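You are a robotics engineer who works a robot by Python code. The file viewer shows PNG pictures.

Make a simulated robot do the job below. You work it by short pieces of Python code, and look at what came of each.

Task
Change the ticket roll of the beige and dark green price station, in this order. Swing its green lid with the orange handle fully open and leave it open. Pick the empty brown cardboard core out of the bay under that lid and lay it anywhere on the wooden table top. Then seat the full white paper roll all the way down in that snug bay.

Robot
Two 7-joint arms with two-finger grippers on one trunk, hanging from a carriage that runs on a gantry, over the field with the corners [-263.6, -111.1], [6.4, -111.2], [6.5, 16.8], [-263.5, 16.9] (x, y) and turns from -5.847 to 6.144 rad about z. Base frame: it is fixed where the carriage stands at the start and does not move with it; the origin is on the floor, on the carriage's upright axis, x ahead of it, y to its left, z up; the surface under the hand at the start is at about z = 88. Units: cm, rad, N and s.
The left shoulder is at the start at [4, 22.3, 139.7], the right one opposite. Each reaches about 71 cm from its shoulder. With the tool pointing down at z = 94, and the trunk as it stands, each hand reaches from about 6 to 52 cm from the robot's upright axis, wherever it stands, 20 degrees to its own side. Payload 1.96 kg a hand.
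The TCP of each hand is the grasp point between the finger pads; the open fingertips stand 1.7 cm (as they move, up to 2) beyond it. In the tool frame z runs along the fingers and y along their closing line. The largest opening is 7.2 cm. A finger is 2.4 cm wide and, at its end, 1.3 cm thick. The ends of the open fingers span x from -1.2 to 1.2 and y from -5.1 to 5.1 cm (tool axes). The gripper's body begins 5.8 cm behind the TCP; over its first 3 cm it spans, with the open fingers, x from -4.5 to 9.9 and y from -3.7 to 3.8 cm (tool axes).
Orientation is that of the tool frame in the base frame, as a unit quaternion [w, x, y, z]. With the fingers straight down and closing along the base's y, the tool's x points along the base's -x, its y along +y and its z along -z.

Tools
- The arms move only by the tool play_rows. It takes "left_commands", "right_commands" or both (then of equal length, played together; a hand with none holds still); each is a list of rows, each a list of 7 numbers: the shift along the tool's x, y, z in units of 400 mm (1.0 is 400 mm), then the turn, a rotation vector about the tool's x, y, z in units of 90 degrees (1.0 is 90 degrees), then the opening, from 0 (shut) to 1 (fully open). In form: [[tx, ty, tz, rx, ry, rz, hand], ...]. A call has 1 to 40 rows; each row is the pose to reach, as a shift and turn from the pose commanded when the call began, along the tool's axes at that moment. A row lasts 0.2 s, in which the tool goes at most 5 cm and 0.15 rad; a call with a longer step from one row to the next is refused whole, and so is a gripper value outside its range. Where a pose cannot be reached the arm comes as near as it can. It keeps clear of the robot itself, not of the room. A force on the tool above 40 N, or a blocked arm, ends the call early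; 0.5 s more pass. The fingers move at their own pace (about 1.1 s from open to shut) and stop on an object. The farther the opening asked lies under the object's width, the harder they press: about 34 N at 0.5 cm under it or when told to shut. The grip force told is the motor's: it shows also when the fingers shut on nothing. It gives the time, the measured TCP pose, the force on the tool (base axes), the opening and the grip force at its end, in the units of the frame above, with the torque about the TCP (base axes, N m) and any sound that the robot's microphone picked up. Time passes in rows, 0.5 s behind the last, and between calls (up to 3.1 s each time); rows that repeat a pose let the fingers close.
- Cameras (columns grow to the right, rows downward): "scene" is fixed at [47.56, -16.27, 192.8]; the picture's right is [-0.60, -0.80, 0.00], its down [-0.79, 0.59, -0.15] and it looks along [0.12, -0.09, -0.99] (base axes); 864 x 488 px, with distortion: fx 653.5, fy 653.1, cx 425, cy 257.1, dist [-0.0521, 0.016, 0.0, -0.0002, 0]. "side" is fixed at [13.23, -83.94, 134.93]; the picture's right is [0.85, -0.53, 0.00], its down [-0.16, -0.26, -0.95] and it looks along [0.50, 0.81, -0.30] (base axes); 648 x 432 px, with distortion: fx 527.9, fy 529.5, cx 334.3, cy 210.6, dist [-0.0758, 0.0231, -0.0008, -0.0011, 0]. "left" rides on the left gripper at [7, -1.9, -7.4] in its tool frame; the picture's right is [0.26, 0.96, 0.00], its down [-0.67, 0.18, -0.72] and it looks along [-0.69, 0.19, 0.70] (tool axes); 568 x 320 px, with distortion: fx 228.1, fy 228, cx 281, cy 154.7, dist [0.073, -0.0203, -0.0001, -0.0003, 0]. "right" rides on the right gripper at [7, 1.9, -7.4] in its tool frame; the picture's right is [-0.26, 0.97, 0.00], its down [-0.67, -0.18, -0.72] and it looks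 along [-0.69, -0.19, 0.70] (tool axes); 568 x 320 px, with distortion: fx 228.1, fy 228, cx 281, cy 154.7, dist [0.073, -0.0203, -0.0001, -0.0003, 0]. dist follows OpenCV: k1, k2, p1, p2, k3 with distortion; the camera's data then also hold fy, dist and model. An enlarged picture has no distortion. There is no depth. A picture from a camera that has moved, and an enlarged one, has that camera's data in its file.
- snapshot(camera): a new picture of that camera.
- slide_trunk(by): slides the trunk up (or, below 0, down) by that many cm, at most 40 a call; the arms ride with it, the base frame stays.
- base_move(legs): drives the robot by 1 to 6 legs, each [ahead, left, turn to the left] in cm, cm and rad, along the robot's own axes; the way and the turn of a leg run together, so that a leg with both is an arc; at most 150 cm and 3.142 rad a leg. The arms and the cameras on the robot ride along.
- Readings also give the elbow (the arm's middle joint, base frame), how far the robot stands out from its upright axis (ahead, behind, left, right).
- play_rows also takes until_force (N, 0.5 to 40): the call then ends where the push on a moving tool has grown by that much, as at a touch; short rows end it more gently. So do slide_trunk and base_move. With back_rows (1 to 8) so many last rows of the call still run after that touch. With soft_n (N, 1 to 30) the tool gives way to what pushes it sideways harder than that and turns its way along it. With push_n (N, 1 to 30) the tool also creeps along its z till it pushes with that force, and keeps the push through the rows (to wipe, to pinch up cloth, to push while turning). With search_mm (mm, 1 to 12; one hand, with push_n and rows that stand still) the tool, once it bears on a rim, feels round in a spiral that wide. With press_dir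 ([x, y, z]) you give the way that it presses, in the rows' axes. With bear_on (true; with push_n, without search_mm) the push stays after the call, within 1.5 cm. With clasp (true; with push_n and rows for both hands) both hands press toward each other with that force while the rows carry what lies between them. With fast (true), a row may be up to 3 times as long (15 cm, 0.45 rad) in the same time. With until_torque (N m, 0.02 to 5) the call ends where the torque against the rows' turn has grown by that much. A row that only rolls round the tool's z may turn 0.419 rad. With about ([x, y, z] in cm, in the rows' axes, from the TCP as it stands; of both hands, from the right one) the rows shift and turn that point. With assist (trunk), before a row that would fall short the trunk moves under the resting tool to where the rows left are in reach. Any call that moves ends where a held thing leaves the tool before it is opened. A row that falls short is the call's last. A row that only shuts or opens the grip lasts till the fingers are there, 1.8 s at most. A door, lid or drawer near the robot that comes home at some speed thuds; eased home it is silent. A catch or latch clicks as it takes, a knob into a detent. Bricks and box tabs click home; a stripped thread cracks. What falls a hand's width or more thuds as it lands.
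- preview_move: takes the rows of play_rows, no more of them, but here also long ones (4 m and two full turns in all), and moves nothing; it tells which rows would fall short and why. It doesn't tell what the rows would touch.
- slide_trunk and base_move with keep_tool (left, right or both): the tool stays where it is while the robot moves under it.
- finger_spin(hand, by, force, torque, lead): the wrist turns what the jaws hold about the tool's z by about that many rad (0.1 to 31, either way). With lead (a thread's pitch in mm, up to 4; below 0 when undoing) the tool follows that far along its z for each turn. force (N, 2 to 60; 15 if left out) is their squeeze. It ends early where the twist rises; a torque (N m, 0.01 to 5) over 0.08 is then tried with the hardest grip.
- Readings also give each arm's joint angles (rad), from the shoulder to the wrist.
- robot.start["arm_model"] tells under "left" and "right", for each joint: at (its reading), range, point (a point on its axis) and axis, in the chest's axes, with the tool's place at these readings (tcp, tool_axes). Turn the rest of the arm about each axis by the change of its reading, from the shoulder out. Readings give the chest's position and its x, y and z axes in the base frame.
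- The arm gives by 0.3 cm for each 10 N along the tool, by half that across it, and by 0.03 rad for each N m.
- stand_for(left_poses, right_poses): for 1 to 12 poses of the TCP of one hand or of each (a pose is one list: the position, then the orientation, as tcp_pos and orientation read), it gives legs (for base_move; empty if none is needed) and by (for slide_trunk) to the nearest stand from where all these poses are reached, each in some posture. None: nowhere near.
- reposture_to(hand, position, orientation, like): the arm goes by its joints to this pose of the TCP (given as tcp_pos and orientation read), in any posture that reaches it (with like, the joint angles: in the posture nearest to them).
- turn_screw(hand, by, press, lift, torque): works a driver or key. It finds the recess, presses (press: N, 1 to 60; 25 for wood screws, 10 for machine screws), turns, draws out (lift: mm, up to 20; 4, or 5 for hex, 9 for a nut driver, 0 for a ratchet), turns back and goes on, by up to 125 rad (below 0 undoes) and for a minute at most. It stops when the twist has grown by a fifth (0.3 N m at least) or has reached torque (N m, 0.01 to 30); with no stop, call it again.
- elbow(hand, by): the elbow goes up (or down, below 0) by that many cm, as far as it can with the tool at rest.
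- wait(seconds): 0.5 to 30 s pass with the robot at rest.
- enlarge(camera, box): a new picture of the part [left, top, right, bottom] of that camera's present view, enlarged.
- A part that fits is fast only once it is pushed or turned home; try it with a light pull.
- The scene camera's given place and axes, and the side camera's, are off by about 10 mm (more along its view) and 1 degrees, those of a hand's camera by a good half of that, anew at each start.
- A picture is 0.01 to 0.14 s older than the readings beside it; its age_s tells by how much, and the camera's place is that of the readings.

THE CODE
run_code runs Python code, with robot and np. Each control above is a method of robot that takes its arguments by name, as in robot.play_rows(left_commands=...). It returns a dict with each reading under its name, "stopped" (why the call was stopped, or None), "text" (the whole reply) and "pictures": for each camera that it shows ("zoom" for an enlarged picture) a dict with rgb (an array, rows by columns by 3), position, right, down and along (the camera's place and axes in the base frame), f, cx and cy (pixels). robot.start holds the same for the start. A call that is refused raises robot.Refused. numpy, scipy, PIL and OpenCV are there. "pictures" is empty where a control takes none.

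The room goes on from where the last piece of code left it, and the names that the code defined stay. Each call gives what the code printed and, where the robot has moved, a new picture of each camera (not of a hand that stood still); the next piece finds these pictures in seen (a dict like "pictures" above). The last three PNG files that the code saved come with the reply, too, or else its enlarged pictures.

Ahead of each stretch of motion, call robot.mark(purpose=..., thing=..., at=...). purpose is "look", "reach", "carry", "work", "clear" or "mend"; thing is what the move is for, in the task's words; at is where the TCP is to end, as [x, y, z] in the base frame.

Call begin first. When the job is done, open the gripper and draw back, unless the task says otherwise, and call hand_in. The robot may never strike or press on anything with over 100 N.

Request:
begin()

```text
The code runs in /workdir/runs/start0.
t: 0.0
left_tcp_pos: [36.45, 5.57, 130.47]
left_orientation: [0.0, 0.0, 1.0, 0.0]
left_contact_force: [-0.3, 0.0, 0.2]
left_wrist_torque: [-0.01, 0.01, 0.0]
left_gripper_width: 7.21
left_grasp_force: 0.1
left_joint angles: [2.653, -0.023, 0.679, 1.799, 0.457, -0.885, 0.262]
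left_elbow: [18.09, 20.0, 161.91]
right_tcp_pos: [34.32, -22.46, 132.16]
right_orientation: [-0.001, 0.0, 1.0, 0.0]
right_contact_force: [0.4, -1.1, -0.3]
right_wrist_torque: [0.01, 0.0, -0.01]
right_gripper_width: 7.22
right_grasp_force: 0.1
right_joint angles: [2.957, 0.007, 0.002, 2.084, 0.012, -0.874, -0.009]
right_elbow: [11.59, -22.68, 164.75]
trunk travel left (down, up): [-72.0, 12.0]
robot x, y, heading: [0.2, 0.06, -0.008]
stands out: [40.9, 9.4, 28.4, 27.6]
chest position: [-0.02, 0.04, 139.71]
chest axes: [[1.0, 0.0, 0.0], [0.0, 1.0, 0.0], [0.0, 0.0, 1.0]]
at 0 s; pictures: scene, right, left, side
```

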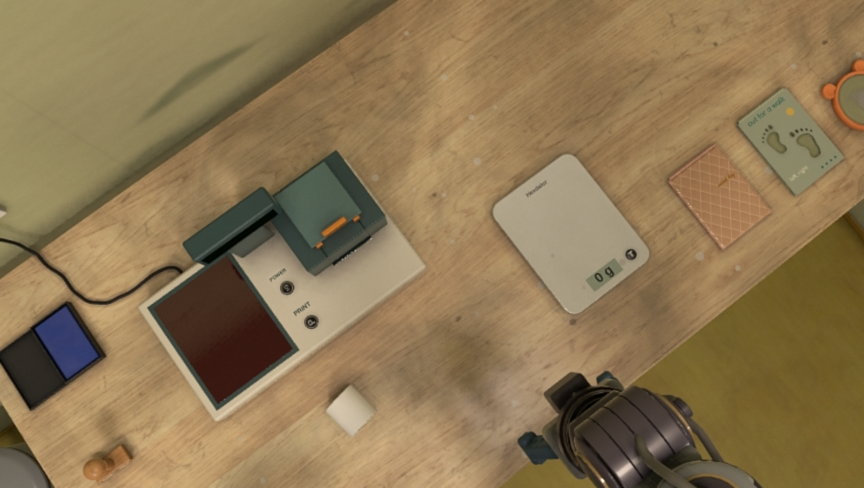

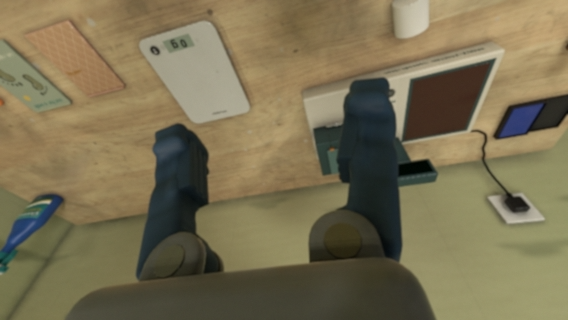

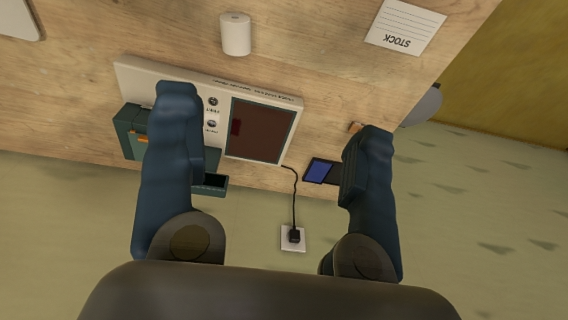

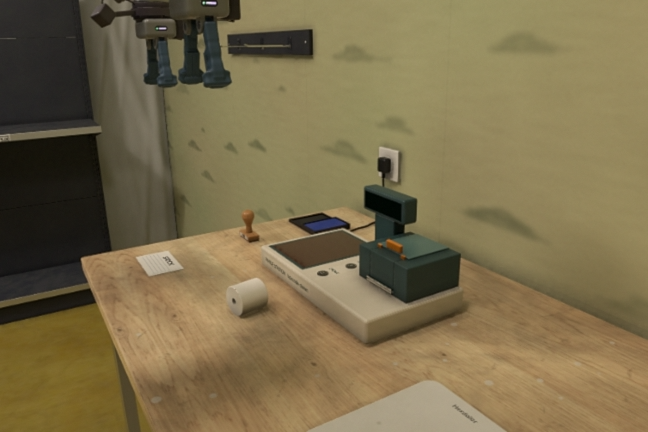

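```python
import json
print(robot.start.keys())
for k,v in robot.start['pictures'].items():
    print(k,{a:(b if a!='rgb' else b.shape) for a,b in v.items()})
print(robot.start['arm_model'])
from PIL import Image
z1=robot.enlarge(camera='scene',box=[250,140,410,290])
z2=robot.enlarge(camera='side',box=[340,170,480,320])
z3=robot.enlarge(camera='side',box=[210,260,290,330])
for z in (z1,z2,z3):
    print({a:(b if a!='rgb' else b.shape) for a,b in z['pictures']['zoom'].items()})
```

```text
dict_keys(['stopped', 'text', 't', 'left_tcp_pos', 'left_orientation', 'left_contact_force', 'left_wrist_torque', 'left_gripper_width', 'left_grasp_force', 'left_joint angles', 'left_elbow', 'right_tcp_pos', 'right_orientation', 'right_contact_force', 'right_wrist_torque', 'right_gripper_width', 'right_grasp_force', 'right_joint angles', 'right_elbow', 'trunk travel left (down, up)', 'robot x, y, heading', 'stands out', 'chest position', 'chest axes', 'pictures', 'arm_model'])
scene {'position': array([ 47.56, -16.27, 192.8 ]), 'right': array([-0.5965, -0.8026,  0.    ]), 'down': array([-0.7938,  0.59  , -0.148 ]), 'along': array([ 0.1188, -0.0883, -0.989 ]), 'f': 653.5, 'cx': 425.0, 'cy': 257.1, 'fy': 653.1, 'dist': array([-0.0521,  0.016 ,  0.    , -0.0002,  0.    ]), 'model': 'radial', 'age_s': 0.076, 'rgb': (488, 864, 3)}
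right {'position': array([ 27.28, -20.49, 139.54]), 'right': array([2.623e-01, 9.650e-01, 1.000e-04]), 'down': array([ 0.6742, -0.1834,  0.7154]), 'along': array([ 0.6903, -0.1876, -0.6987]), 'f': 228.1, 'cx': 281.0, 'cy': 154.7, 'fy': 228.0, 'dist': array([ 0.073 , -0.0203, -0.0001, -0.0003,  0.    ]), 'model': 'radial', 'age_s': 0.086, 'rgb': (320, 568, 3)}
left {'position': array([ 29.37,   3.89, 137.83]), 'right': array([-2.615e-01,  9.652e-01,  6.000e-04]), 'down': array([0.6745, 0.1822, 0.7155]), 'along': array([ 0.6904,  0.1875, -0.6986]), 'f': 228.1, 'cx': 281.0, 'cy': 154.7, 'fy': 228.0, 'dist': array([ 0.073 , -0.0203, -0.0001, -0.0003,  0.    ]), 'model': 'radial', 'age_s': 0.073, 'rgb': (320, 568, 3)}
side {'position': array([ 13.23, -83.94, 134.93]), 'right': array([ 0.8481, -0.5298,  0.    ]), 'down': array([-0.1616, -0.2587, -0.9523]), 'along': array([ 0.5046,  0.8077, -0.305 ]), 'f': 527.9, 'cx': 334.3, 'cy': 210.6, 'fy': 529.5, 'dist': array([-0.0758,  0.0231, -0.0008, -0.0011,  0.    ]), 'model': 'radial', 'age_s': 0.076, 'rgb': (432, 648, 3)}
{'left': {'at': [2.65255, -0.02217, 0.67806, 1.79978, 0.45693, -0.88471, 0.26197], 'range': [[-1.15192, 2.96706], [-0.40143, 2.56563], [-2.56563, 2.56563], [0.03491, 2.51327], [-1.46608, 1.46608], [-2.00713, 2.00713], [-3.00197, 3.00197]], 'point': [[4.0, 15.79, 0.0], [4.0, 22.27, 0.0], [7.67, 22.09, 6.9], [18.13, 19.95, 21.95], [31.18, 7.14, 12.5], [36.37, 5.75, 8.1], [36.37, 5.75, 2.6]], 'axis': [[0.0, -1.0, 0.0], [-0.8828, 0.0, 0.4697], [-0.4696, 0.0222, -0.8826], [0.5619, 0.7786, -0.2794], [0.6119, -0.164, 0.7737], [-0.2587, -0.966, -0.0001], [0.0, -0.0001, 1.0]], 'slides': [False, False, False, False, False, False, False], 'tcp': [36.37, 5.75, -9.2], 'tool_axes': [[-1.0, -0.0002, 0.0], [-0.0002, 1.0, 0.0001],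 [0.0, 0.0001, -1.0]]}, 'right': {'at': [2.95729, 0.00768, 0.00157, 2.0834, 0.01222, -0.87371, -0.00925], 'range': [[-1.15192, 2.96706], [-0.40143, 2.56563], [-2.56563, 2.56563], [0.03491, 2.51327], [-1.46608, 1.46608], [-2.00713, 2.00713], [-3.00197, 3.00197]], 'point': [[4.0, -15.79, 0.0], [4.0, -22.27, 0.0], [5.43, -22.33, 7.69], [11.5, -22.46, 25.11], [28.93, -22.38, 14.15], [34.25, -22.43, 9.69], [34.25, -22.43, 4.19]], 'axis': [[0.0, -1.0, 0.0], [0.9831, 0.0, -0.1832], [0.1832, -0.0077, 0.983], [-0.0001, 1.0, 0.0078], [-0.6418, 0.0059, -0.7668], [-0.0092, -1.0, 0.0], [0.0001, 0.0, -1.0]], 'slides': [False, False, False, False, False, False, False], 'tcp': [34.25, -22.43, -7.61], 'tool_axes': [[-1.0, -0.0001, -0.0001], [-0.0001, 1.0, 0.0], [0.0001, 0.0, -1.0]]}}
{'position': array([ 47.56, -16.27, 192.8 ]), 'right': array([-0.5965, -0.8026,  0.    ]), 'down': array([-0.7938,  0.59  , -0.148 ]), 'along': array([ 0.1188, -0.0883, -0.989 ]), 'f': 2107.7, 'cx': 739.7, 'cy': 379.7, 'age_s': 0.076, 'rgb': (486, 864, 3)}
{'position': array([ 13.23, -83.94, 134.93]), 'right': array([ 0.8481, -0.5298,  0.    ]), 'down': array([-0.1616, -0.2587, -0.9523]), 'along': array([ 0.5046,  0.8077, -0.305 ]), 'f': 1525.6, 'cx': 103.0, 'cy': 117.6, 'age_s': 0.076, 'rgb': (436, 648, 3)}
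{'position': array([ 13.23, -83.94, 134.93]), 'right': array([ 0.8481, -0.5298,  0.    ]), 'down': array([-0.1616, -0.2587, -0.9523]), 'along': array([ 0.5046,  0.8077, -0.305 ]), 'f': 3257.4, 'cx': 847.0, 'cy': -304.6, 'age_s': 0.076, 'rgb': (436, 648, 3)}
at 0 s; pictures: 002_zoom.png, 003_zoom.png, 004_zoom.png
```

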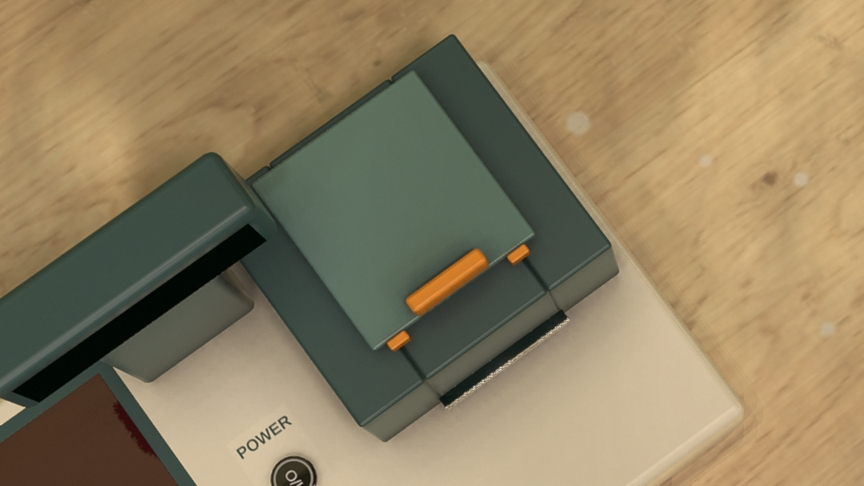

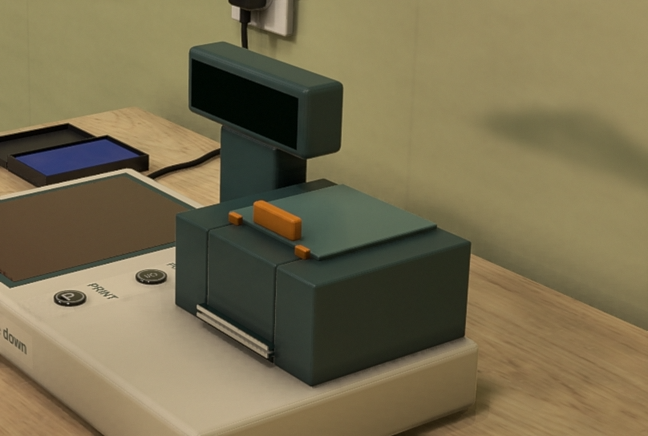

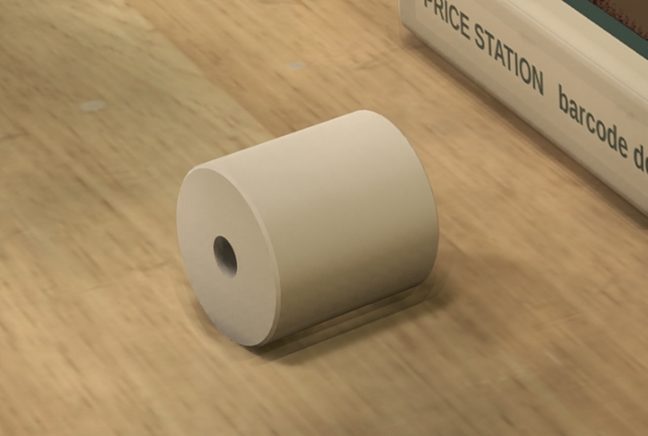

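```python
import cv2
def ray(c,u,v):
    if 'dist' in c and c.get('dist') is not None:
        K=np.array([[c['f'],0,c['cx']],[0,c.get('fy',c['f']),c['cy']],[0,0,1]])
        p=cv2.undistortPoints(np.array([[[u,v]]],float),K,np.array(c['dist']))[0,0]
    else:
        p=[(u-c['cx'])/c['f'],(v-c['cy'])/c['f']]
    d=p[0]*np.array(c['right'])+p[1]*np.array(c['down'])+np.array(c['along'])
    return np.array(c['position'],float),d/np.linalg.norm(d)
def tri(*obs):
    A=np.zeros((3,3));b=np.zeros(3);rs=[]
    for c,u,v in obs:
        o,d=ray(c,u,v);M=np.eye(3)-np.outer(d,d);A+=M;b+=M@o;rs.append((o,M))
    p=np.linalg.solve(A,b)
    return p,[round(float(np.linalg.norm(M@(p-o))),2) for o,M in rs]
def onz(c,u,v,z):
    o,d=ray(c,u,v);return o+d*(z-o[2])/d[2]
def proj(c,p):
    q=np.array(p,float)-np.array(c['position'])
    x,y,z=q@c['right'],q@c['down'],q@c['along']
    if 'dist' in c:
        K=np.array([[c['f'],0,c['cx']],[0,c.get('fy',c['f']),c['cy']],[0,0,1]])
        return cv2.projectPoints(np.array([[x,y,z]]),np.zeros(3),np.zeros(3),K,np.array(c['dist']))[0][0,0]
    return np.array([c['cx']+c['f']*x/z,c['cy']+c['f']*y/z])
np.set_printoptions(precision=2,suppress=True)
S1=z1['pictures']['zoom'];D1=z2['pictures']['zoom'];D2=z3['pictures']['zoom']
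pairs={'lid FR':((534,235),(317,258)),'lid BR':((414,71),(437,226)),'lid BL':((252,184),(343,184)),
'box top FR':((610,245),(313,285)),'box top BR':((453,35),(470,241)),'box top FL':((361,425),(176,213)),
'box bot FR':((619,271),(313,385)),'box bot FL':((385,441),(176,304)),
'tabR':((518,252),(303,248)),'tabL':((398,340),(235,213)),'handle R':((481,254),(297,219)),'handle L':((411,304),(258,201))}
for k,(a,b) in pairs.items():
    print(k,*tri((S1,*a),(D1,*b)))
z4=robot.enlarge(camera='scene',box=[305,375,395,445])
z5=robot.enlarge(camera='side',box=[355,225,465,300])
z6=robot.enlarge(camera='left',box=[100,0,300,170])
```

```text
lid FR [ 68.79 -20.54  99.76] [0.92, 0.92]
lid BR [ 78.27 -20.6   99.84] [0.88, 0.88]
lid BL [ 78.31 -11.7   99.8 ] [0.89, 0.89]
box top FR [ 66.43 -23.04  99.52] [0.91, 0.91]
box top BR [ 78.69 -23.03  99.59] [0.87, 0.87]
box top FL [66.44 -9.34 99.34] [0.92, 0.92]
box bot FR [ 66.54 -23.19  93.2 ] [0.82, 0.82]
box bot FL [66.49 -9.39 92.95] [0.9, 0.9]
tabR [ 68.52 -19.51 100.08] [0.89, 0.89]
tabL [ 68.44 -12.9  100.12] [0.9, 0.9]
handle R [ 69.14 -18.1  101.33] [0.89, 0.89]
handle L [ 69.14 -14.31 101.25] [0.91, 0.91]
at 0 s; pictures: 005_zoom.png, 006_zoom.png, 007_zoom.png
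```

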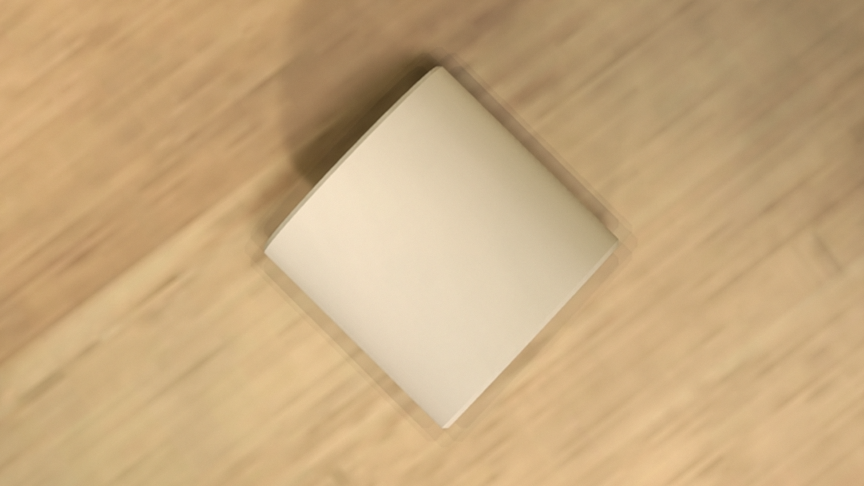

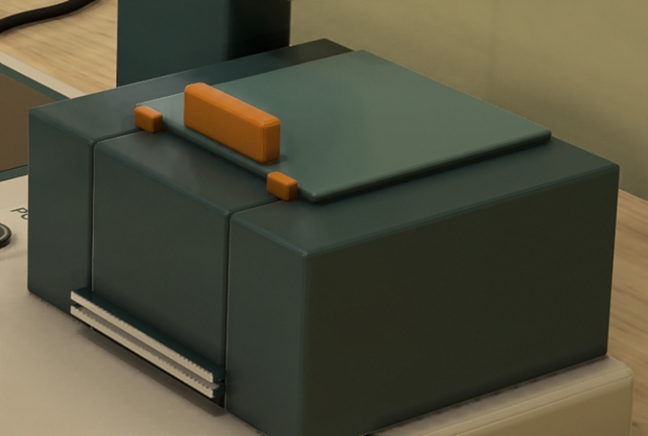

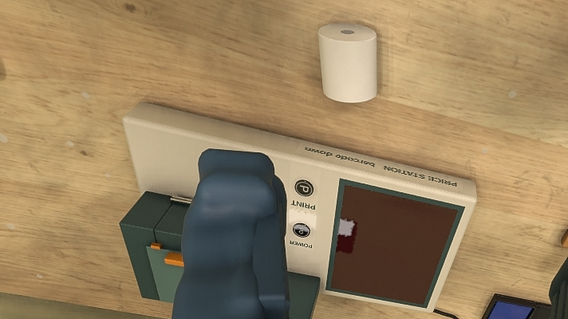

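```python
S2=z4['pictures']['zoom'];D3=z5['pictures']['zoom'];L1=z6['pictures']['zoom']
R1=robot.enlarge(camera='right',box=[290,0,510,200])['pictures']['zoom']
D4=robot.enlarge(camera='side',box=[120,0,250,100])['pictures']['zoom']
S3=robot.enlarge(camera='scene',box=[500,360,640,470])['pictures']['zoom']
```

```text
at 0 s; pictures: 008_zoom.png, 009_zoom.png, 010_zoom.png
```

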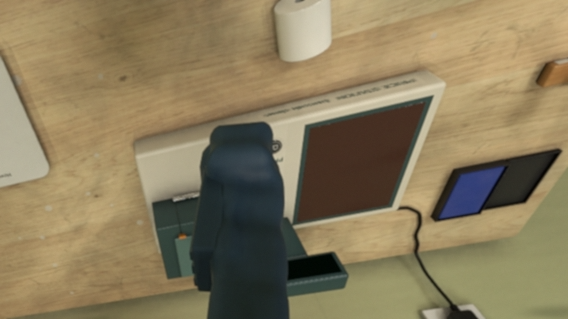

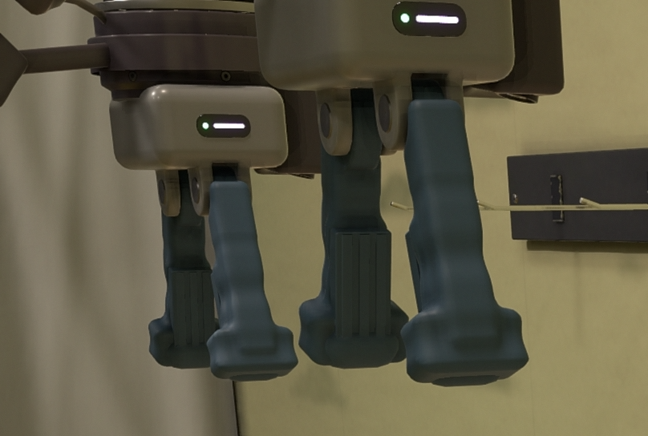

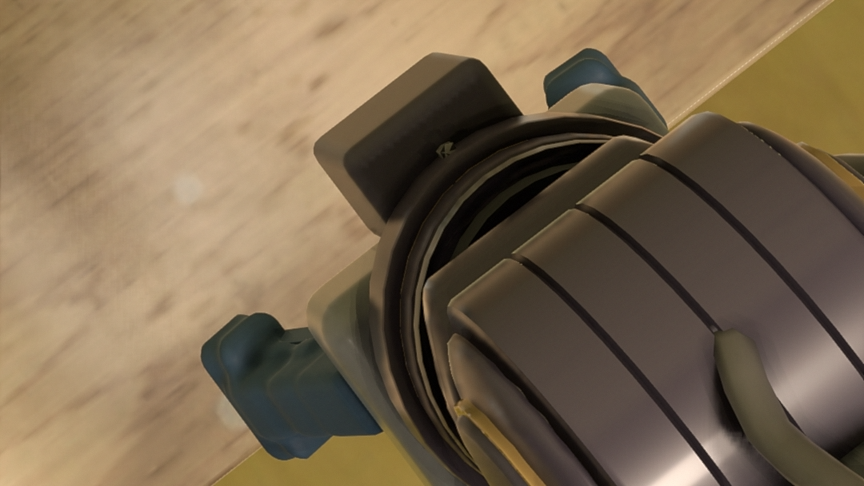

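```python
S4=robot.enlarge(camera='scene',box=[120,150,440,430])['pictures']['zoom']
D5=robot.enlarge(camera='side',box=[215,175,475,350])['pictures']['zoom']
R2=robot.enlarge(camera='right',box=[0,0,270,140])['pictures']['zoom']
```

```text
at 0 s; pictures: 011_zoom.png, 012_zoom.png, 013_zoom.png
```

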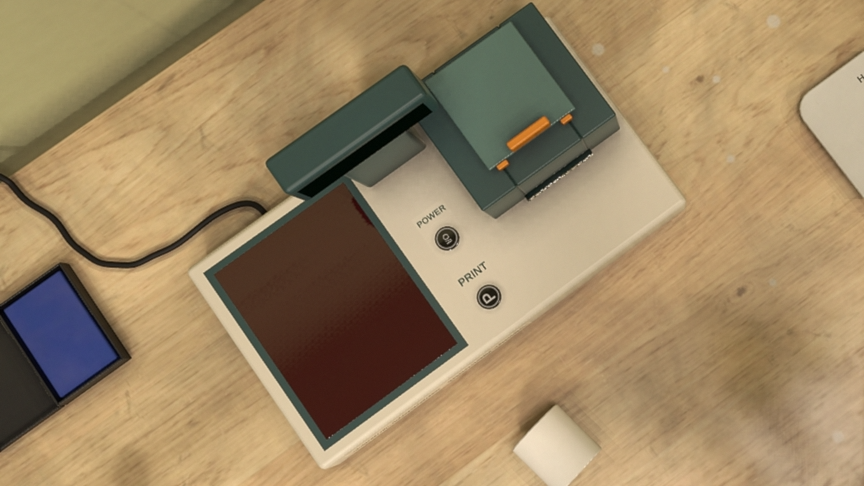

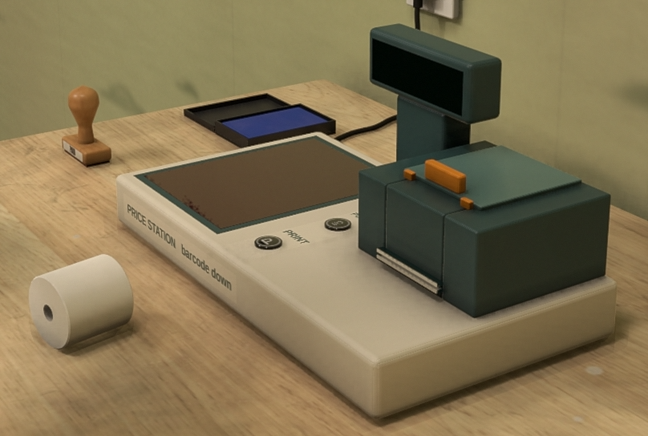

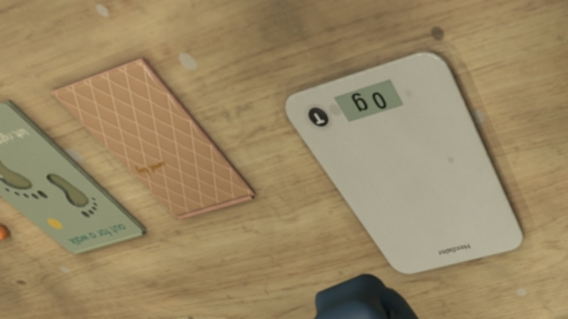

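```python
from scipy.optimize import least_squares
from scipy.spatial.transform import Rotation as Rot
S4,D5,R2=S4,D5,R2
P0=robot.start['pictures']
def tag(c,name): c['cam']=name; return c
for c in (S1,S2,S3,S4,P0['scene']): tag(c,'scene')
for c in (D1,D2,D3,D4,D5,P0['side']): tag(c,'side')
for c in (L1,P0['left']): tag(c,'left')
for c in (R1,R2,P0['right']): tag(c,'right')
SC=P0['scene']
obs={
'wFL':[(S4,326,451),(D5,133,175),(L1,465,207),(R1,433,96)],
'wFR':[(S4,467,345),(D5,217,234),(L1,339,179),(R1,305,125)],
'wBL':[(S4,204,273),(D5,315,136),(L1,427,306),(R1,393,206)],
'wBR':[(S4,347,178),(L1,325,291),(R1,293,224)],
'print':[(S4,489,297),(D5,268,241),(L1,304,188)],
'power':[(S4,447,237),(D5,338,223),(L1,301,230)],
'boxTFR':[(S1,610,245),(D1,313,285),(L1,120,222),(R1,157,229)],
'boxBFR':[(S1,619,271),(D1,313,385),(L1,146,191),(R1,153,203)],
'boxTBR':[(S1,453,35),(D1,470,241),(L1,142,297),(R1,166,279)],
'tabR':[(S1,518,252),(D1,303,248),(L1,155,246),(R1,182,237)],
'hole':[(D2,225,256),(L1,347,32)],
'T':[(R2,318,117),(SC,631,254)],
'spot1':[(R2,437,33),(SC,573,322)],
'spot2':[(R1,123,78),(S4,741,291),(L1,130,8)],
'spot3':[(R2,188,61),(SC,699,257)],
'lidFR':[(S1,534,235),(D3,313,197)],
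'lidBR':[(S1,414,71),(D3,551,132)],
'lidBL':[(S1,252,184),(D3,361,51)],
'lidFL':[(S1,374,349),(D3,137,103)],
'boxTFL':[(S1,361,425),(D3,29,110)],
'boxBFL':[(S1,385,441),(D3,28,291)],
'tabL':[(S1,398,340),(D3,148,112)],
}
known=[(D4,467,380,[34.32,-22.46-4.4,130.46]),(D4,252,376,[36.45,5.57-4.4,128.77]),(D4,354,364,[34.32,-22.46+4.4,130.46]),(D4,186,365,[36.45,5.57+4.4,128.77])]
cams=['scene','side','left','right']
def corr(c,x):
    # x: rotvec (cam axes), shift (cam axes)
    B=np.array([c['right'],c['down'],c['along']]).T
    B2=B@Rot.from_rotvec(x[:3]).as_matrix()
    d=dict(c);d['right'],d['down'],d['along']=B2.T;d['position']=np.array(c['position'])+B@x[3:]
    return d
def fit(obs,known,verbose=True):
    names=list(obs)
    x0=np.concatenate([np.zeros(24)]+[tri(*obs[n])[0] for n in names])
    def res(x):
        X={n:x[6*i:6*i+6] for i,n in enumerate(cams)};r=[]
        for n in cams:
            k=1 if n in('scene','side') else 0.55
            r+=list(X[n][:3]/(0.011*k))+list(X[n][3:]/(np.array([.6,.6,1.])*k))
        for i,n in enumerate(names):
            p=x[24+3*i:27+3*i]
            for c,u,v in obs[n]:
                s=max(1.0,c['f']/1200)*1.2
                r+=list((proj(corr(c,X[c['cam']]),p)-[u,v])/s)
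        for c,u,v,p in known:
            r+=list((proj(corr(c,X[c['cam']]),p)-[u,v])/(c['f']*0.003))
        return np.array(r)
    s=least_squares(res,x0,loss='soft_l1',f_scale=2)
    X={n:s.x[6*i:6*i+6] for i,n in enumerate(cams)}
    pts={n:s.x[24+3*i:27+3*i] for i,n in enumerate(names)}
    C=np.linalg.inv(s.jac.T@s.jac)
    if verbose:
        for n in cams: print(n,np.degrees(X[n][:3]),X[n][3:])
        for i,n in enumerate(names):
            print(n,pts[n],np.sqrt(np.diag(C))[24+3*i:27+3*i],[np.round(np.linalg.norm(proj(corr(c,X[c['cam']]),pts[n])-[u,v]),1) for c,u,v in obs[n]])
        for c,u,v,p in known: print(proj(corr(c,X[c['cam']]),p)-[u,v])
    return X,pts
X,pts=fit(obs,known)
```

```text
scene [-0.54 -0.28  0.01] [-0.16  0.39 -0.37]
side [0.06 0.28 0.83] [ 0.2  -0.04  0.07]
left [ 0.12 -0.26 -0.09] [-0.12 -0.04 -0.29]
right [-0.18  0.01  0.14] [0.11 0.05 0.18]
wFL [58.84 15.43 92.52] [0.39 0.47 0.51] [np.float64(0.9), np.float64(0.4), np.float64(0.9), np.float64(0.9)]
wFR [58.93  0.1  92.47] [0.37 0.36 0.48] [np.float64(0.8), np.float64(0.6), np.float64(1.1), np.float64(0.3)]
wBL [78.38 15.67 92.13] [0.57 0.5  0.58] [np.float64(0.7), np.float64(0.6), np.float64(0.8), np.float64(1.9)]
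wBR [77.57  0.15 93.16] [0.54 0.39 0.59] [np.float64(0.5), np.float64(1.5), np.float64(1.7)]
print [61.2  -3.89 92.73] [0.38 0.34 0.48] [np.float64(0.0), np.float64(0.2), np.float64(0.2)]
power [67.84 -3.93 92.64] [0.43 0.35 0.5 ] [np.float64(0.5), np.float64(0.3), np.float64(0.4)]
boxTFR [ 66.61 -22.25  98.95] [0.4  0.31 0.43] [np.float64(1.7), np.float64(0.5), np.float64(0.6), np.float64(0.7)]
boxBFR [ 66.72 -22.32  92.57] [0.42 0.33 0.49] [np.float64(1.2), np.float64(0.5), np.float64(0.1), np.float64(1.4)]
boxTBR [ 79.02 -22.34  98.85] [0.51 0.33 0.48] [np.float64(0.4), np.float64(0.0), np.float64(0.6), np.float64(1.1)]
tabR [ 68.72 -18.75  99.54] [0.41 0.31 0.43] [np.float64(0.7), np.float64(0.3), np.float64(0.7), np.float64(0.1)]
hole [43.87 -1.22 90.4 ] [0.28 0.34 0.45] [np.float64(0.2), np.float64(0.1)]
T [ 39.89 -50.95  89.7 ] [0.35 0.57 0.87] [np.float64(0.1), np.float64(0.2)]
spot1 [ 36.76 -37.11  87.99] [0.33 0.43 0.99] [np.float64(0.3), np.float64(0.5)]
spot2 [ 48.24 -22.64  87.51] [0.32 0.33 0.59] [np.float64(0.3), np.float64(0.2), np.float64(0.2)]
spot3 [ 32.73 -60.1   88.26] [0.36 0.72 0.95] [np.float64(0.0), np.float64(0.0)]
lidFR [ 69.02 -19.79  99.23] [0.42 0.32 0.44] [np.float64(0.3), np.float64(0.5)]
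lidBR [ 78.58 -19.88  99.18] [0.51 0.33 0.48] [np.float64(0.2), np.float64(0.3)]
lidBL [ 78.66 -10.84  99.12] [0.51 0.34 0.49] [np.float64(0.2), np.float64(0.4)]
lidFL [ 69.08 -10.96  99.37] [0.42 0.33 0.44] [np.float64(0.7), np.float64(1.0)]
boxTFL [66.68 -8.44 98.85] [0.41 0.33 0.44] [np.float64(0.3), np.float64(0.5)]
boxBFL [66.68 -8.41 92.44] [0.42 0.35 0.5 ] [np.float64(0.3), np.float64(0.5)]
tabL [ 68.72 -12.06  99.5 ] [0.42 0.32 0.44] [np.float64(0.1), np.float64(0.2)]
[-4.12  0.1 ]
[-0.35  1.74]
[ 1.84 -2.15]
[ 4.37 -0.38]
at 0 s; pictures: none, as the robot has not moved
```

```python
def cc(c,name=None): return corr(c,X[name or c['cam']])
S5=tag(robot.enlarge(camera='scene',box=[300,200,375,260])['pictures']['zoom'],'scene')
D6=tag(robot.enlarge(camera='side',box=[370,228,425,268])['pictures']['zoom'],'side')
for k,(a,b) in {'disp top front R':((251,207),(311,88)),'disp top back R':((214,153),(342,82))}.items():
    print(k,*tri((cc(S1),*a),(cc(D1),*b)))
for k,(a,b) in {'disp top back L':((266,163),(392,24)),'disp top front L':((285,193),(372,28))}.items():
    print(k,*tri((cc(S4),*a),(cc(D5),*b)))
print('roll corners')
for uv in [(440,66),(618,238),(446,429),(265,251)]:
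    print(onz(cc(S2),*uv,90.4))
```

```text
disp top front R [ 75.59 -10.73 106.4 ] [0.15, 0.15]
disp top back R [ 78.36 -10.74 106.37] [0.05, 0.05]
disp top back L [ 78.19   2.65 106.27] [0.22, 0.22]
disp top front L [ 75.62   2.59 106.27] [0.13, 0.13]
roll corners
[49.96 -2.95 90.4 ]
[44.51 -3.95 90.4 ]
[43.43  1.58 90.4 ]
[48.99  2.58 90.4 ]
at 0 s; pictures: 014_zoom.png, 015_zoom.png
```

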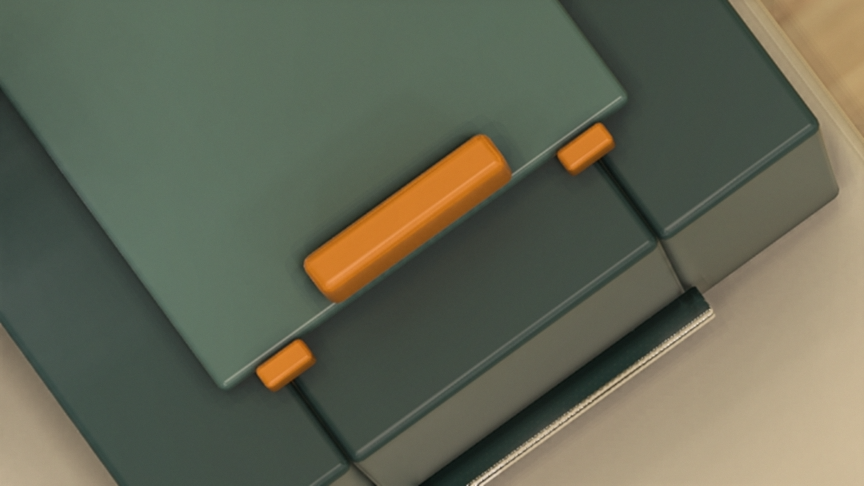

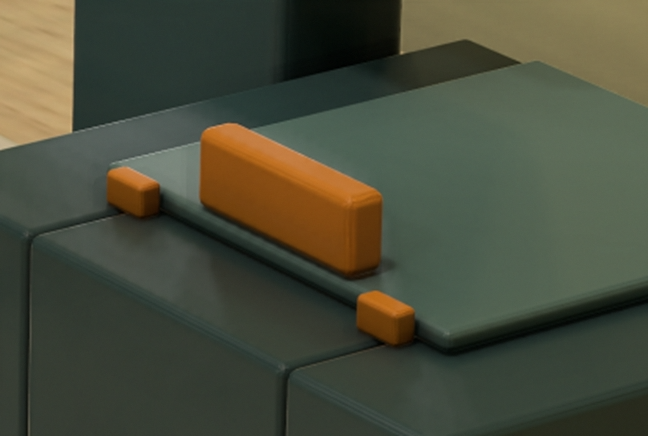

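```python
for k,(a,b) in {'h top back R':((487,134),(381,193)),'h top front R':((503,160),(352,199)),'h top front L':((322,289),(203,131)),'h top back L':((304,263),(234,123)),'h bot front R':((512,178),(352,277)),'h bot front L':((338,302),(202,205)),
 'seam R top':((657,240),(288,371)),'seam L top':((352,461),(31,236)),'lidFR':((624,97),(450,338)),'lidFL':((224,385),(111,164))}.items():
    print(k,*tri((cc(S5),*a),(cc(D6),*b)))
# seam at back
print(onz(cc(S1),391,81,98.9),onz(cc(S1),269,167,98.9))
# wall
for uv in [(0,172),(262,0)]: print('table back edge',onz(cc(S4),*uv,87.8))
for uv in [(864,198),(500,485)]: print('table front edge',onz(cc(SC),*uv,87.8))
import inspect
print([m for m in dir(robot) if not m.startswith('_')])
```

```text
h top back R [ 69.64 -17.41 100.78] [0.01, 0.01]
h top front R [ 69.09 -17.36 100.78] [0.0, 0.0]
h top front L [ 69.13 -13.43 100.7 ] [0.01, 0.01]
h top back L [ 69.72 -13.46 100.72] [0.03, 0.03]
h bot front R [ 69.08 -17.35  99.42] [0.05, 0.05]
h bot front L [ 69.08 -13.49  99.41] [0.01, 0.01]
seam R top [ 66.68 -18.78  98.87] [0.02, 0.02]
seam L top [ 66.67 -11.99  98.91] [0.0, 0.0]
lidFR [ 69.09 -19.82  99.23] [0.01, 0.01]
lidFL [ 69.09 -10.97  99.33] [0.01, 0.01]
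[ 78.91 -18.76  98.9 ] [ 78.94 -11.92  98.9 ]
table back edge [99.44 27.34 87.8 ]
table back edge [98.64 -2.15 87.8 ]
table front edge [ 23.51 -89.4   87.8 ]
table front edge [ 23.6  -12.22  87.8 ]
['Refused', 'start']
at 0 s; pictures: none, as the robot has not moved
```

```python
D7=tag(robot.enlarge(camera='side',box=[170,40,245,92])['pictures']['zoom'],'side')
L2=tag(robot.enlarge(camera='left',box=[300,105,440,235])['pictures']['zoom'],'left')
R3=tag(robot.enlarge(camera='right',box=[120,110,250,230])['pictures']['zoom'],'right')
print(D7['f'])
```

```text
4306.6
at 0 s; pictures: 016_zoom.png, 017_zoom.png, 018_zoom.png
```

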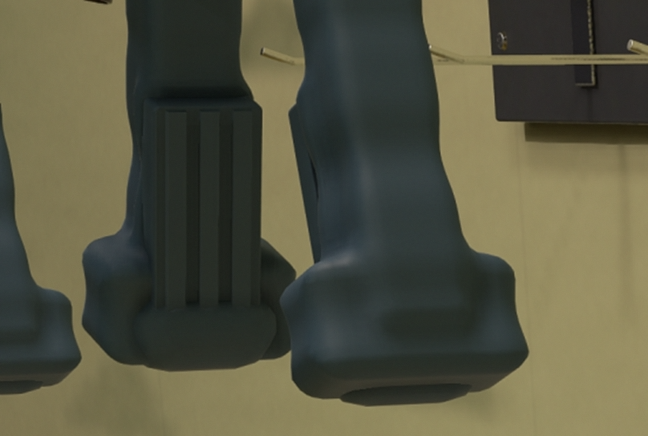

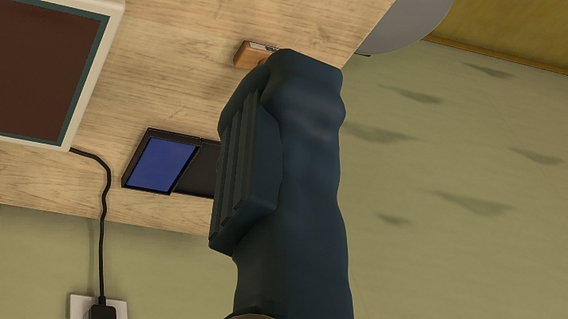

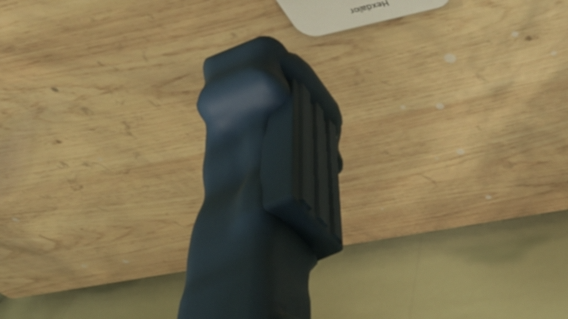

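```python
def q2R(q): return Rot.from_quat([q[1],q[2],q[3],q[0]]).as_matrix()
def R2q(R):
    q=Rot.from_matrix(R).as_quat(); return [float(q[3]),float(q[0]),float(q[1]),float(q[2])]
st=robot.start
def totool(c,hand,r):
    R=q2R(r[hand+'_orientation']);p=np.array(r[hand+'_tcp_pos'])
    d=dict(c);d['position']=R.T@(np.array(c['position'])-p)
    for k in('right','down','along'): d[k]=R.T@np.array(c[k])
    return d
def mirror(c):
    d=dict(c)
    for k in('position','right','down','along'): d[k]=np.array(c[k])*[1,-1,1]
    return d
a=mirror(totool(cc(R3),'right',st)); b=totool(cc(D7),'right',st); l=totool(cc(L2),'left',st)
print(a['position'],l['position'])
for k,(p,q) in {'prox +x':((302,205),(153,104)),'prox -x':((343,243),(261,104)),'dist +x':((291,80),(155,307)),'dist -x':((335,112),(260,305)),'tip +x':((268,38),(140,365)),'bump +x':((235,85),(84,255))}.items():
    print(k,*tri((a,*p),(b,*q)))
# finger pivot discs in the hand camera
rc=totool(cc(P0['right']),'right',st)
print('pivots',tri((rc,343,240),(mirror(rc),169,259)))
print('tip corners',tri((rc,353,80),(mirror(rc),182,124)),tri((rc,387,78),(mirror(rc),155,132)))

AM=st['arm_model']
def fk(hand,q,full=False):
    m=AM[hand];R=np.eye(3);t=np.zeros(3);P=[];A=[]
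    for i in range(7):
        ax=np.array(m['axis'][i]);ax=ax/np.linalg.norm(ax);pt=np.array(m['point'][i])
        P.append(R@pt+t);A.append(R@ax)
        Ri=Rot.from_rotvec(ax*(q[i]-m['at'][i])).as_matrix()
        t=R@(pt-Ri@pt)+t;R=R@Ri
    p=R@np.array(m['tcp'])+t;Rt=R@np.array(m['tool_axes']).T
    return (p,Rt,np.array(P),np.array(A)) if full else (p,Rt)
for h in('left','right'):
    P=np.array(AM[h]['point']);print(h,np.linalg.norm(np.diff(P,axis=0),axis=1),np.linalg.norm(P[3]-P[1]),np.linalg.norm(P[5]-P[3]),np.linalg.norm(P[5]-AM[h]['tcp']))
p,Rt,P,A=fk('right',np.zeros(7),True);print(p,Rt,P,A,sep='\n')
```

```text
[ 6.87 -2.03 -7.28] [ 7.27 -1.86 -7.53]
prox +x [ 0.67  3.17 -1.97] [0.04, 0.04]
prox -x [-0.87  3.29 -1.83] [0.2, 0.2]
dist +x [0.67 4.2  0.97] [0.11, 0.11]
dist -x [-0.68  3.96  1.1 ] [0.32, 0.32]
tip +x [0.94 4.72 1.87] [0.24, 0.24]
bump +x [1.49 4.54 0.16] [0.04, 0.04]
pivots (array([ 2.03,  2.04, -5.2 ]), [0.02, 0.02])
tip corners (array([2.24, 3.44, 0.27]), [0.06, 0.06]) (array([ 2.32,  4.43, -0.13]), [0.01, 0.01])
left [ 6.48  7.82 18.45 20.58  6.94  5.5 ] 26.207666817173937 26.947357940993026 17.299999999999997
right [ 6.48  7.82 18.45 20.59  6.94  5.5 ] 26.206834986316068 27.483445926593703 17.3
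[  4.   -22.27 -70.7 ]
[[-1. -0. -0.]
 [-0.  1.  0.]
 [ 0.  0. -1.]]
[[  4.   -15.79   0.  ]
 [  4.   -22.27   0.  ]
 [  4.   -22.27  -7.82]
 [  1.23 -22.26 -26.06]
 [  4.01 -22.27 -46.46]
 [  4.01 -22.27 -53.4 ]
 [  4.01 -22.27 -58.9 ]]
[[ 0. -1.  0.]
 [-1.  0. -0.]
 [ 0. -0. -1.]
 [-0.  1.  0.]
 [-1. -0. -0.]
 [ 0. -1. -0.]
 [-0.  0. -1.]]
at 0 s; pictures: none, as the robot has not moved
```

```python
def Rz(a): return Rot.from_rotvec([0,0,a]).as_matrix()
def Ry(a): return Rot.from_rotvec([0,a,0]).as_matrix()
def Rx(a): return Rot.from_rotvec([a,0,0]).as_matrix()
RD=np.diag([-1.,1,-1]);rad=np.radians
def Rlean(l): return Ry(-rad(l))@RD      # fingers lean toward +x
def Ryaw(a): return Rz(rad(a))@RD        # a=90: camera toward -y
HY=-15.4;HINGE=np.array([78.6,HY,99.1])
def lidpt(p0,th,h=None):
    h=HINGE if h is None else h
    return h+Ry(rad(th))@(np.array(p0)-h)
C0=np.array([69.35,HY,100.55])
def lidpose(th,lam,d=1.0):
    R=Rlean(lam);return lidpt(C0,th)-d*R[:,2],R
poses=[lidpose(0,60),lidpose(45,25),lidpose(90,15),lidpose(115,15),(np.array([73.8,HY,95.]),Ryaw(90)),(np.array([73.8,HY,108.]),Ryaw(90)),(np.array([52,-22,90.]),Ryaw(70)),(np.array([46.7,-.7,91.]),Ryaw(10)),(np.array([46.7,-.7,105.]),Ryaw(10))]
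print(robot.stand_for(right_poses=[list(map(float,p))+R2q(R) for p,R in poses]))
def ik(hand,p,R,q0,chest,head,w=0.02):
    lo,hi=np.array(AM[hand]['range']).T
    pl=Rz(-head)@(p-chest);Rl=Rz(-head)@R
    def res(q):
        a,B=fk(hand,q)
        return np.concatenate([a-pl,20*Rot.from_matrix(B@Rl.T).as_rotvec(),w*(q-q0)])
    s=least_squares(res,np.clip(q0,lo+.06,hi-.06),bounds=(lo+.05,hi-.05))
    return s.x,np.linalg.norm(s.fun[:6])
q0=np.array(st['right_joint angles'])
for head,by,dz in[(45,0,-14),(55,-3,-14),(65,-6,-14),(55,-12,-14),(55,-3,-22)]:
    print(head,by,dz);q=q0.copy()
    for p,R in poses:
        ch=np.array([5.8,by,139.7+dz])
        q,e=ik('right',p,R,q,ch,rad(head))
        el=ch+Rz(rad(head))@fk('right',q,True)[2][3]
        print('  ',p,q,round(e,2),el)
```

```text
{'stopped': None, 'text': 'legs: [[6.46, -15.0, 0.0], [0.0, 0.0, 1.571]]\nby: -10.0', 'legs': [[6.46, -15.0, 0.0], [0.0, 0.0, 1.571]], 'by': -10.0, 'pictures': {}}
45 0 -14
   [ 68.48 -15.4  101.05] [ 2.29  0.69 -0.59  2.01 -0.2   0.95 -0.15] 0.0 [ 48.19 -14.33 136.54]
   [ 72.66 -15.4  107.57] [ 2.5   0.53 -0.72  1.6  -0.12 -0.29  0.  ] 0.0 [ 45.15 -13.06 141.68]
   [ 79.79 -15.4  109.32] [ 2.17  0.73 -0.49  0.84 -0.12 -0.9   0.05] 0.0 [ 49.15 -14.02 134.18]
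   [ 83.56 -15.4  107.84] [ 1.69  0.83 -0.08  0.21 -0.   -1.16 -0.05] 0.84 [ 50.55 -14.1  125.08]
   [ 73.8 -15.4  95. ] [ 1.34  0.89 -0.23  0.18 -0.92 -1.05 -0.78] 0.0 [ 49.5  -16.98 119.45]
   [ 73.8 -15.4 108. ] [ 1.69  0.95 -0.25  0.13 -1.23 -1.41 -0.53] 0.0 [ 50.11 -17.81 124.79]
   [ 52. -22.  90.] [ 1.78  0.49 -0.91  1.92 -0.8   0.06 -1.18] 0.0 [ 49.84  -7.44 128.58]
   [46.7 -0.7 91. ] [ 2.03 -0.   -0.34  2.12 -0.31  0.07  0.44] 0.0 [ 42.35   3.84 134.8 ]
   [ 46.7  -0.7 105. ] [ 2.58 -0.14 -0.46  2.35 -0.37 -0.3   0.38] 0.0 [ 34.07   0.05 146.31]
55 -3 -14
   [ 68.48 -15.4  101.05] [ 2.35  0.76 -0.8   2.08 -0.29  1.02 -0.13] 0.0 [ 50.18 -12.27 136.58]
   [ 72.66 -15.4  107.57] [ 2.54  0.54 -0.99  1.71 -0.27 -0.23  0.07] 0.0 [ 46.48 -10.53 142.35]
   [ 79.79 -15.4  109.32] [ 2.37  0.79 -0.81  1.03 -0.25 -0.8   0.13] 0.0 [ 50.2  -13.09 136.53]
   [ 83.56 -15.4  107.84] [ 2.03  0.97 -0.47  0.54 -0.19 -1.02  0.11] 0.0 [ 52.19 -14.19 129.61]
   [ 73.8 -15.4  95. ] [ 1.71  0.87 -0.77  0.78 -0.9  -0.67 -0.89] 0.0 [ 52.54 -12.02 125.9 ]
   [ 73.8 -15.4 108. ] [ 2.16  0.76 -1.12  0.91 -1.07 -0.85 -0.84] 0.0 [ 51.12 -11.69 134.19]
   [ 52. -22.  90.] [ 1.83  0.68 -0.96  1.99 -0.78  0.1  -1.26] 0.0 [ 51.89  -7.66 128.94]
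   [46.7 -0.7 91. ] [ 2.05  0.16 -0.37  2.19 -0.26  0.13  0.43] 0.0 [ 44.32   4.1  135.08]
   [ 46.7  -0.7 105. ] [ 2.62 -0.03 -0.55  2.43 -0.29 -0.26  0.38] 0.0 [ 35.56  -0.65 147.18]
65 -6 -14
   [ 68.48 -15.4  101.05] [ 2.34  0.81 -1.01  2.13 -0.42  1.07 -0.09] 0.0 [ 51.66  -9.02 135.9 ]
   [ 72.66 -15.4  107.57] [ 2.5   0.56 -1.28  1.76 -0.5  -0.16  0.16] 0.0 [ 47.83  -6.81 141.7 ]
   [ 79.79 -15.4  109.32] [ 2.5   0.84 -1.15  1.11 -0.45 -0.72  0.25] 0.0 [ 51.16 -11.47 137.33]
   [ 83.56 -15.4  107.84] [ 2.32  1.05 -0.9   0.72 -0.37 -0.9   0.23] 0.0 [ 53.06 -13.42 131.98]
   [ 73.8 -15.4  95. ] [ 1.79  0.98 -0.94  0.91 -0.94 -0.57 -0.91] 0.0 [ 53.8  -10.06 126.8 ]
   [ 73.8 -15.4 108. ] [ 2.24  0.85 -1.37  1.01 -1.14 -0.74 -0.85] 0.0 [ 52.18  -9.71 134.75]
   [ 52. -22.  90.] [ 1.91  0.88 -1.04  2.03 -0.76  0.13 -1.32] 0.0 [ 53.37  -7.98 129.18]
   [46.7 -0.7 91. ] [ 2.08  0.34 -0.43  2.25 -0.22  0.19  0.42] 0.0 [ 46.05   4.31 135.18]
   [ 46.7  -0.7 105. ] [ 1.98 -0.35 -1.36  2.46 -1.23 -0.2   0.43] 0.29 [ 31.8   12.27 135.25]
55 -12 -14
   [ 68.48 -15.4  101.05] [ 2.2   0.57 -0.32  2.05  0.52  0.94  0.55] 0.0 [ 49.35 -14.57 136.16]
   [ 72.66 -15.4  107.57] [ 2.63  0.62 -0.53  1.69  0.26 -0.24  0.03] 0.0 [ 46.58 -20.84 142.33]
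   [ 79.79 -15.4  109.32] [ 2.29  0.71 -0.44  1.01  0.16 -0.82  0.01] 0.0 [ 50.13 -18.77 136.33]
   [ 83.56 -15.4  107.84] [ 1.91  0.81 -0.26  0.5   0.05 -1.05  0.07] 0.0 [ 52.14 -18.31 129.02]
   [ 73.8 -15.4  95. ] [ 1.77  0.71 -0.6   0.86 -0.66 -0.76 -0.91] 0.0 [ 52.01 -16.42 127.1 ]
   [ 73.8 -15.4 108. ] [ 2.18  0.6  -0.86  1.02 -0.77 -0.94 -0.89] 0.0 [ 50.02 -16.51 135.75]
   [ 52. -22.  90.] [ 1.95  0.48 -0.75  2.08 -0.53  0.1  -1.04] 0.0 [ 49.88 -11.84 131.97]
   [46.7 -0.7 91. ] [ 2.06  0.13 -0.09  1.98 -0.02 -0.07  0.63] 0.0 [ 43.16  -3.88 135.37]
   [ 46.7  -0.7 105. ] [ 2.6   0.08 -0.14  2.19 -0.01 -0.4   0.62] 0.0 [ 37.46  -9.99 146.46]
55 -3 -22
   [ 68.48 -15.4  101.05] [ 2.77  0.61 -1.    2.23 -0.21  0.83 -0.22] 0.0 [ 45.15 -15.06 135.76]
   [ 72.66 -15.4  107.57] [ 2.8   0.45 -1.    1.69 -0.11 -0.45 -0.02] 0.0 [ 42.54 -12.84 138.3 ]
   [ 79.79 -15.4  109.32] [ 2.55  0.73 -0.83  0.97 -0.11 -1.    0.02] 0.0 [ 48.49 -13.75 131.64]
   [ 83.56 -15.4  107.84] [ 2.2   0.93 -0.53  0.45 -0.08 -1.22  0.01] 0.0 [ 51.65 -14.12 124.28]
   [ 73.8 -15.4  95. ] [ 2.09  0.78 -0.96  1.   -0.82 -0.81 -1.03] 0.0 [ 51.56 -11.34 124.71]
   [ 73.8 -15.4 108. ] [ 2.47  0.72 -1.08  0.95 -0.86 -1.15 -0.99] 0.0 [ 48.9  -13.34 131.01]
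   [ 52. -22.  90.] [ 2.27  0.59 -1.23  2.18 -0.65 -0.1  -1.4 ] 0.0 [ 49.16  -8.91 130.06]
   [46.7 -0.7 91. ] [ 2.33 -0.   -0.54  2.36 -0.38 -0.05  0.41] 0.0 [ 39.18   3.51 134.  ]
   [ 46.7  -0.7 105. ] [ 2.86 -0.23 -0.69  2.42 -0.44 -0.59  0.4 ] 0.0 [ 28.12  -2.37 141.8 ]
at 0 s; pictures: scene, side
```

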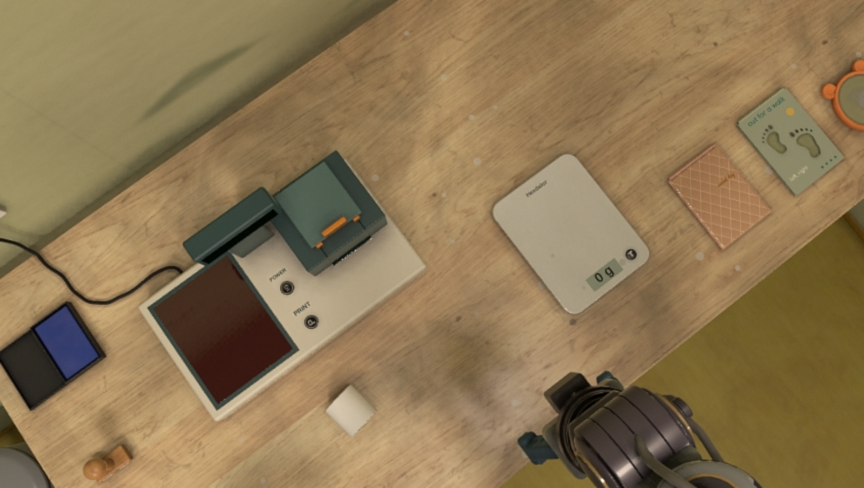

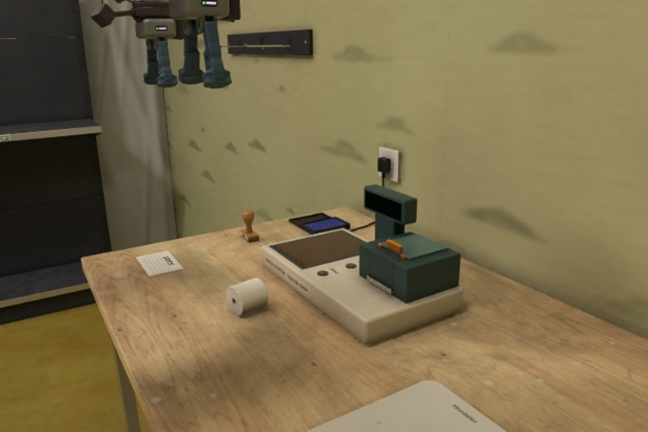

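```python
th=rad(65)+0.008;dx,dy=5.5,-13.0
M=np.array([[np.sin(th)/th,-(1-np.cos(th))/th],[(1-np.cos(th))/th,np.sin(th)/th]])
a,l=np.linalg.solve(M,[dx,dy]);print(a,l)
robot.mark(purpose='reach',thing='orange handle of the green lid',at=[68.5,-15.4,101.1])
r=robot.base_move(legs=[[float(a),float(l),float(th)]]);print(r['text'])
if r['stopped'] is None:
    r=robot.slide_trunk(by=-14);print(r['text'])
```

```text
-2.5376755220007987 -14.69603556153589
t: 3.3
left_tcp_pos: [15.94, 22.21, 130.56]
left_orientation: [0.0, -0.535, 0.845, 0.001]
left_contact_force: [0.2, -0.6, 0.8]
left_wrist_torque: [0.02, 0.01, -0.03]
left_gripper_width: 7.21
left_grasp_force: 0.1
left_joint angles: [2.653, -0.023, 0.679, 1.799, 0.457, -0.885, 0.262]
left_elbow: [-4.51, 11.75, 161.72]
right_tcp_pos: [40.44, 8.33, 132.16]
right_orientation: [0.0, -0.536, 0.844, 0.0]
right_contact_force: [-0.2, -0.3, -0.2]
right_wrist_torque: [0.04, -0.02, -0.04]
right_gripper_width: 7.22
right_grasp_force: 0.0
right_joint angles: [2.957, 0.007, 0.002, 2.084, 0.012, -0.874, -0.009]
right_elbow: [30.7, -12.29, 164.86]
trunk travel left (down, up): [-72.0, 12.0]
robot x, y, heading: [5.62, -13.02, 1.13]
stands out: [40.9, 9.4, 28.4, 27.6]
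chest position: [5.66, -13.14, 139.53]
chest axes: [[0.4267, 0.9044, -0.0001], [-0.9044, 0.4267, 0.0001], [0.0001, 0.0, 1.0]]
t: 5.7
left_tcp_pos: [15.85, 22.21, 116.52]
left_orientation: [0.0, -0.535, 0.845, 0.001]
left_contact_force: [0.2, 0.7, 0.2]
left_wrist_torque: [-0.05, -0.01, 0.03]
left_gripper_width: 7.21
left_grasp_force: 0.2
left_joint angles: [2.653, -0.023, 0.677, 1.798, 0.457, -0.887, 0.262]
left_elbow: [-4.75, 11.97, 148.01]
right_tcp_pos: [40.5, 8.3, 118.2]
right_orientation: [0.0, -0.536, 0.844, 0.0]
right_contact_force: [-1.0, -0.5, -0.2]
right_wrist_torque: [0.0, -0.03, 0.03]
right_gripper_width: 7.22
right_grasp_force: 0.0
right_joint angles: [2.96, 0.007, 0.002, 2.082, 0.012, -0.876, -0.009]
right_elbow: [30.79, -12.55, 150.92]
trunk travel left (down, up): [-58.0, 26.0]
robot x, y, heading: [5.63, -13.03, 1.132]
stands out: [40.9, 9.4, 28.4, 27.6]
chest position: [5.59, -13.17, 125.69]
chest axes: [[0.4265, 0.9045, 0.0], [-0.9045, 0.4265, 0.0], [0.0, 0.0, 1.0]]
at 6 s; pictures: scene, right, left, side
```

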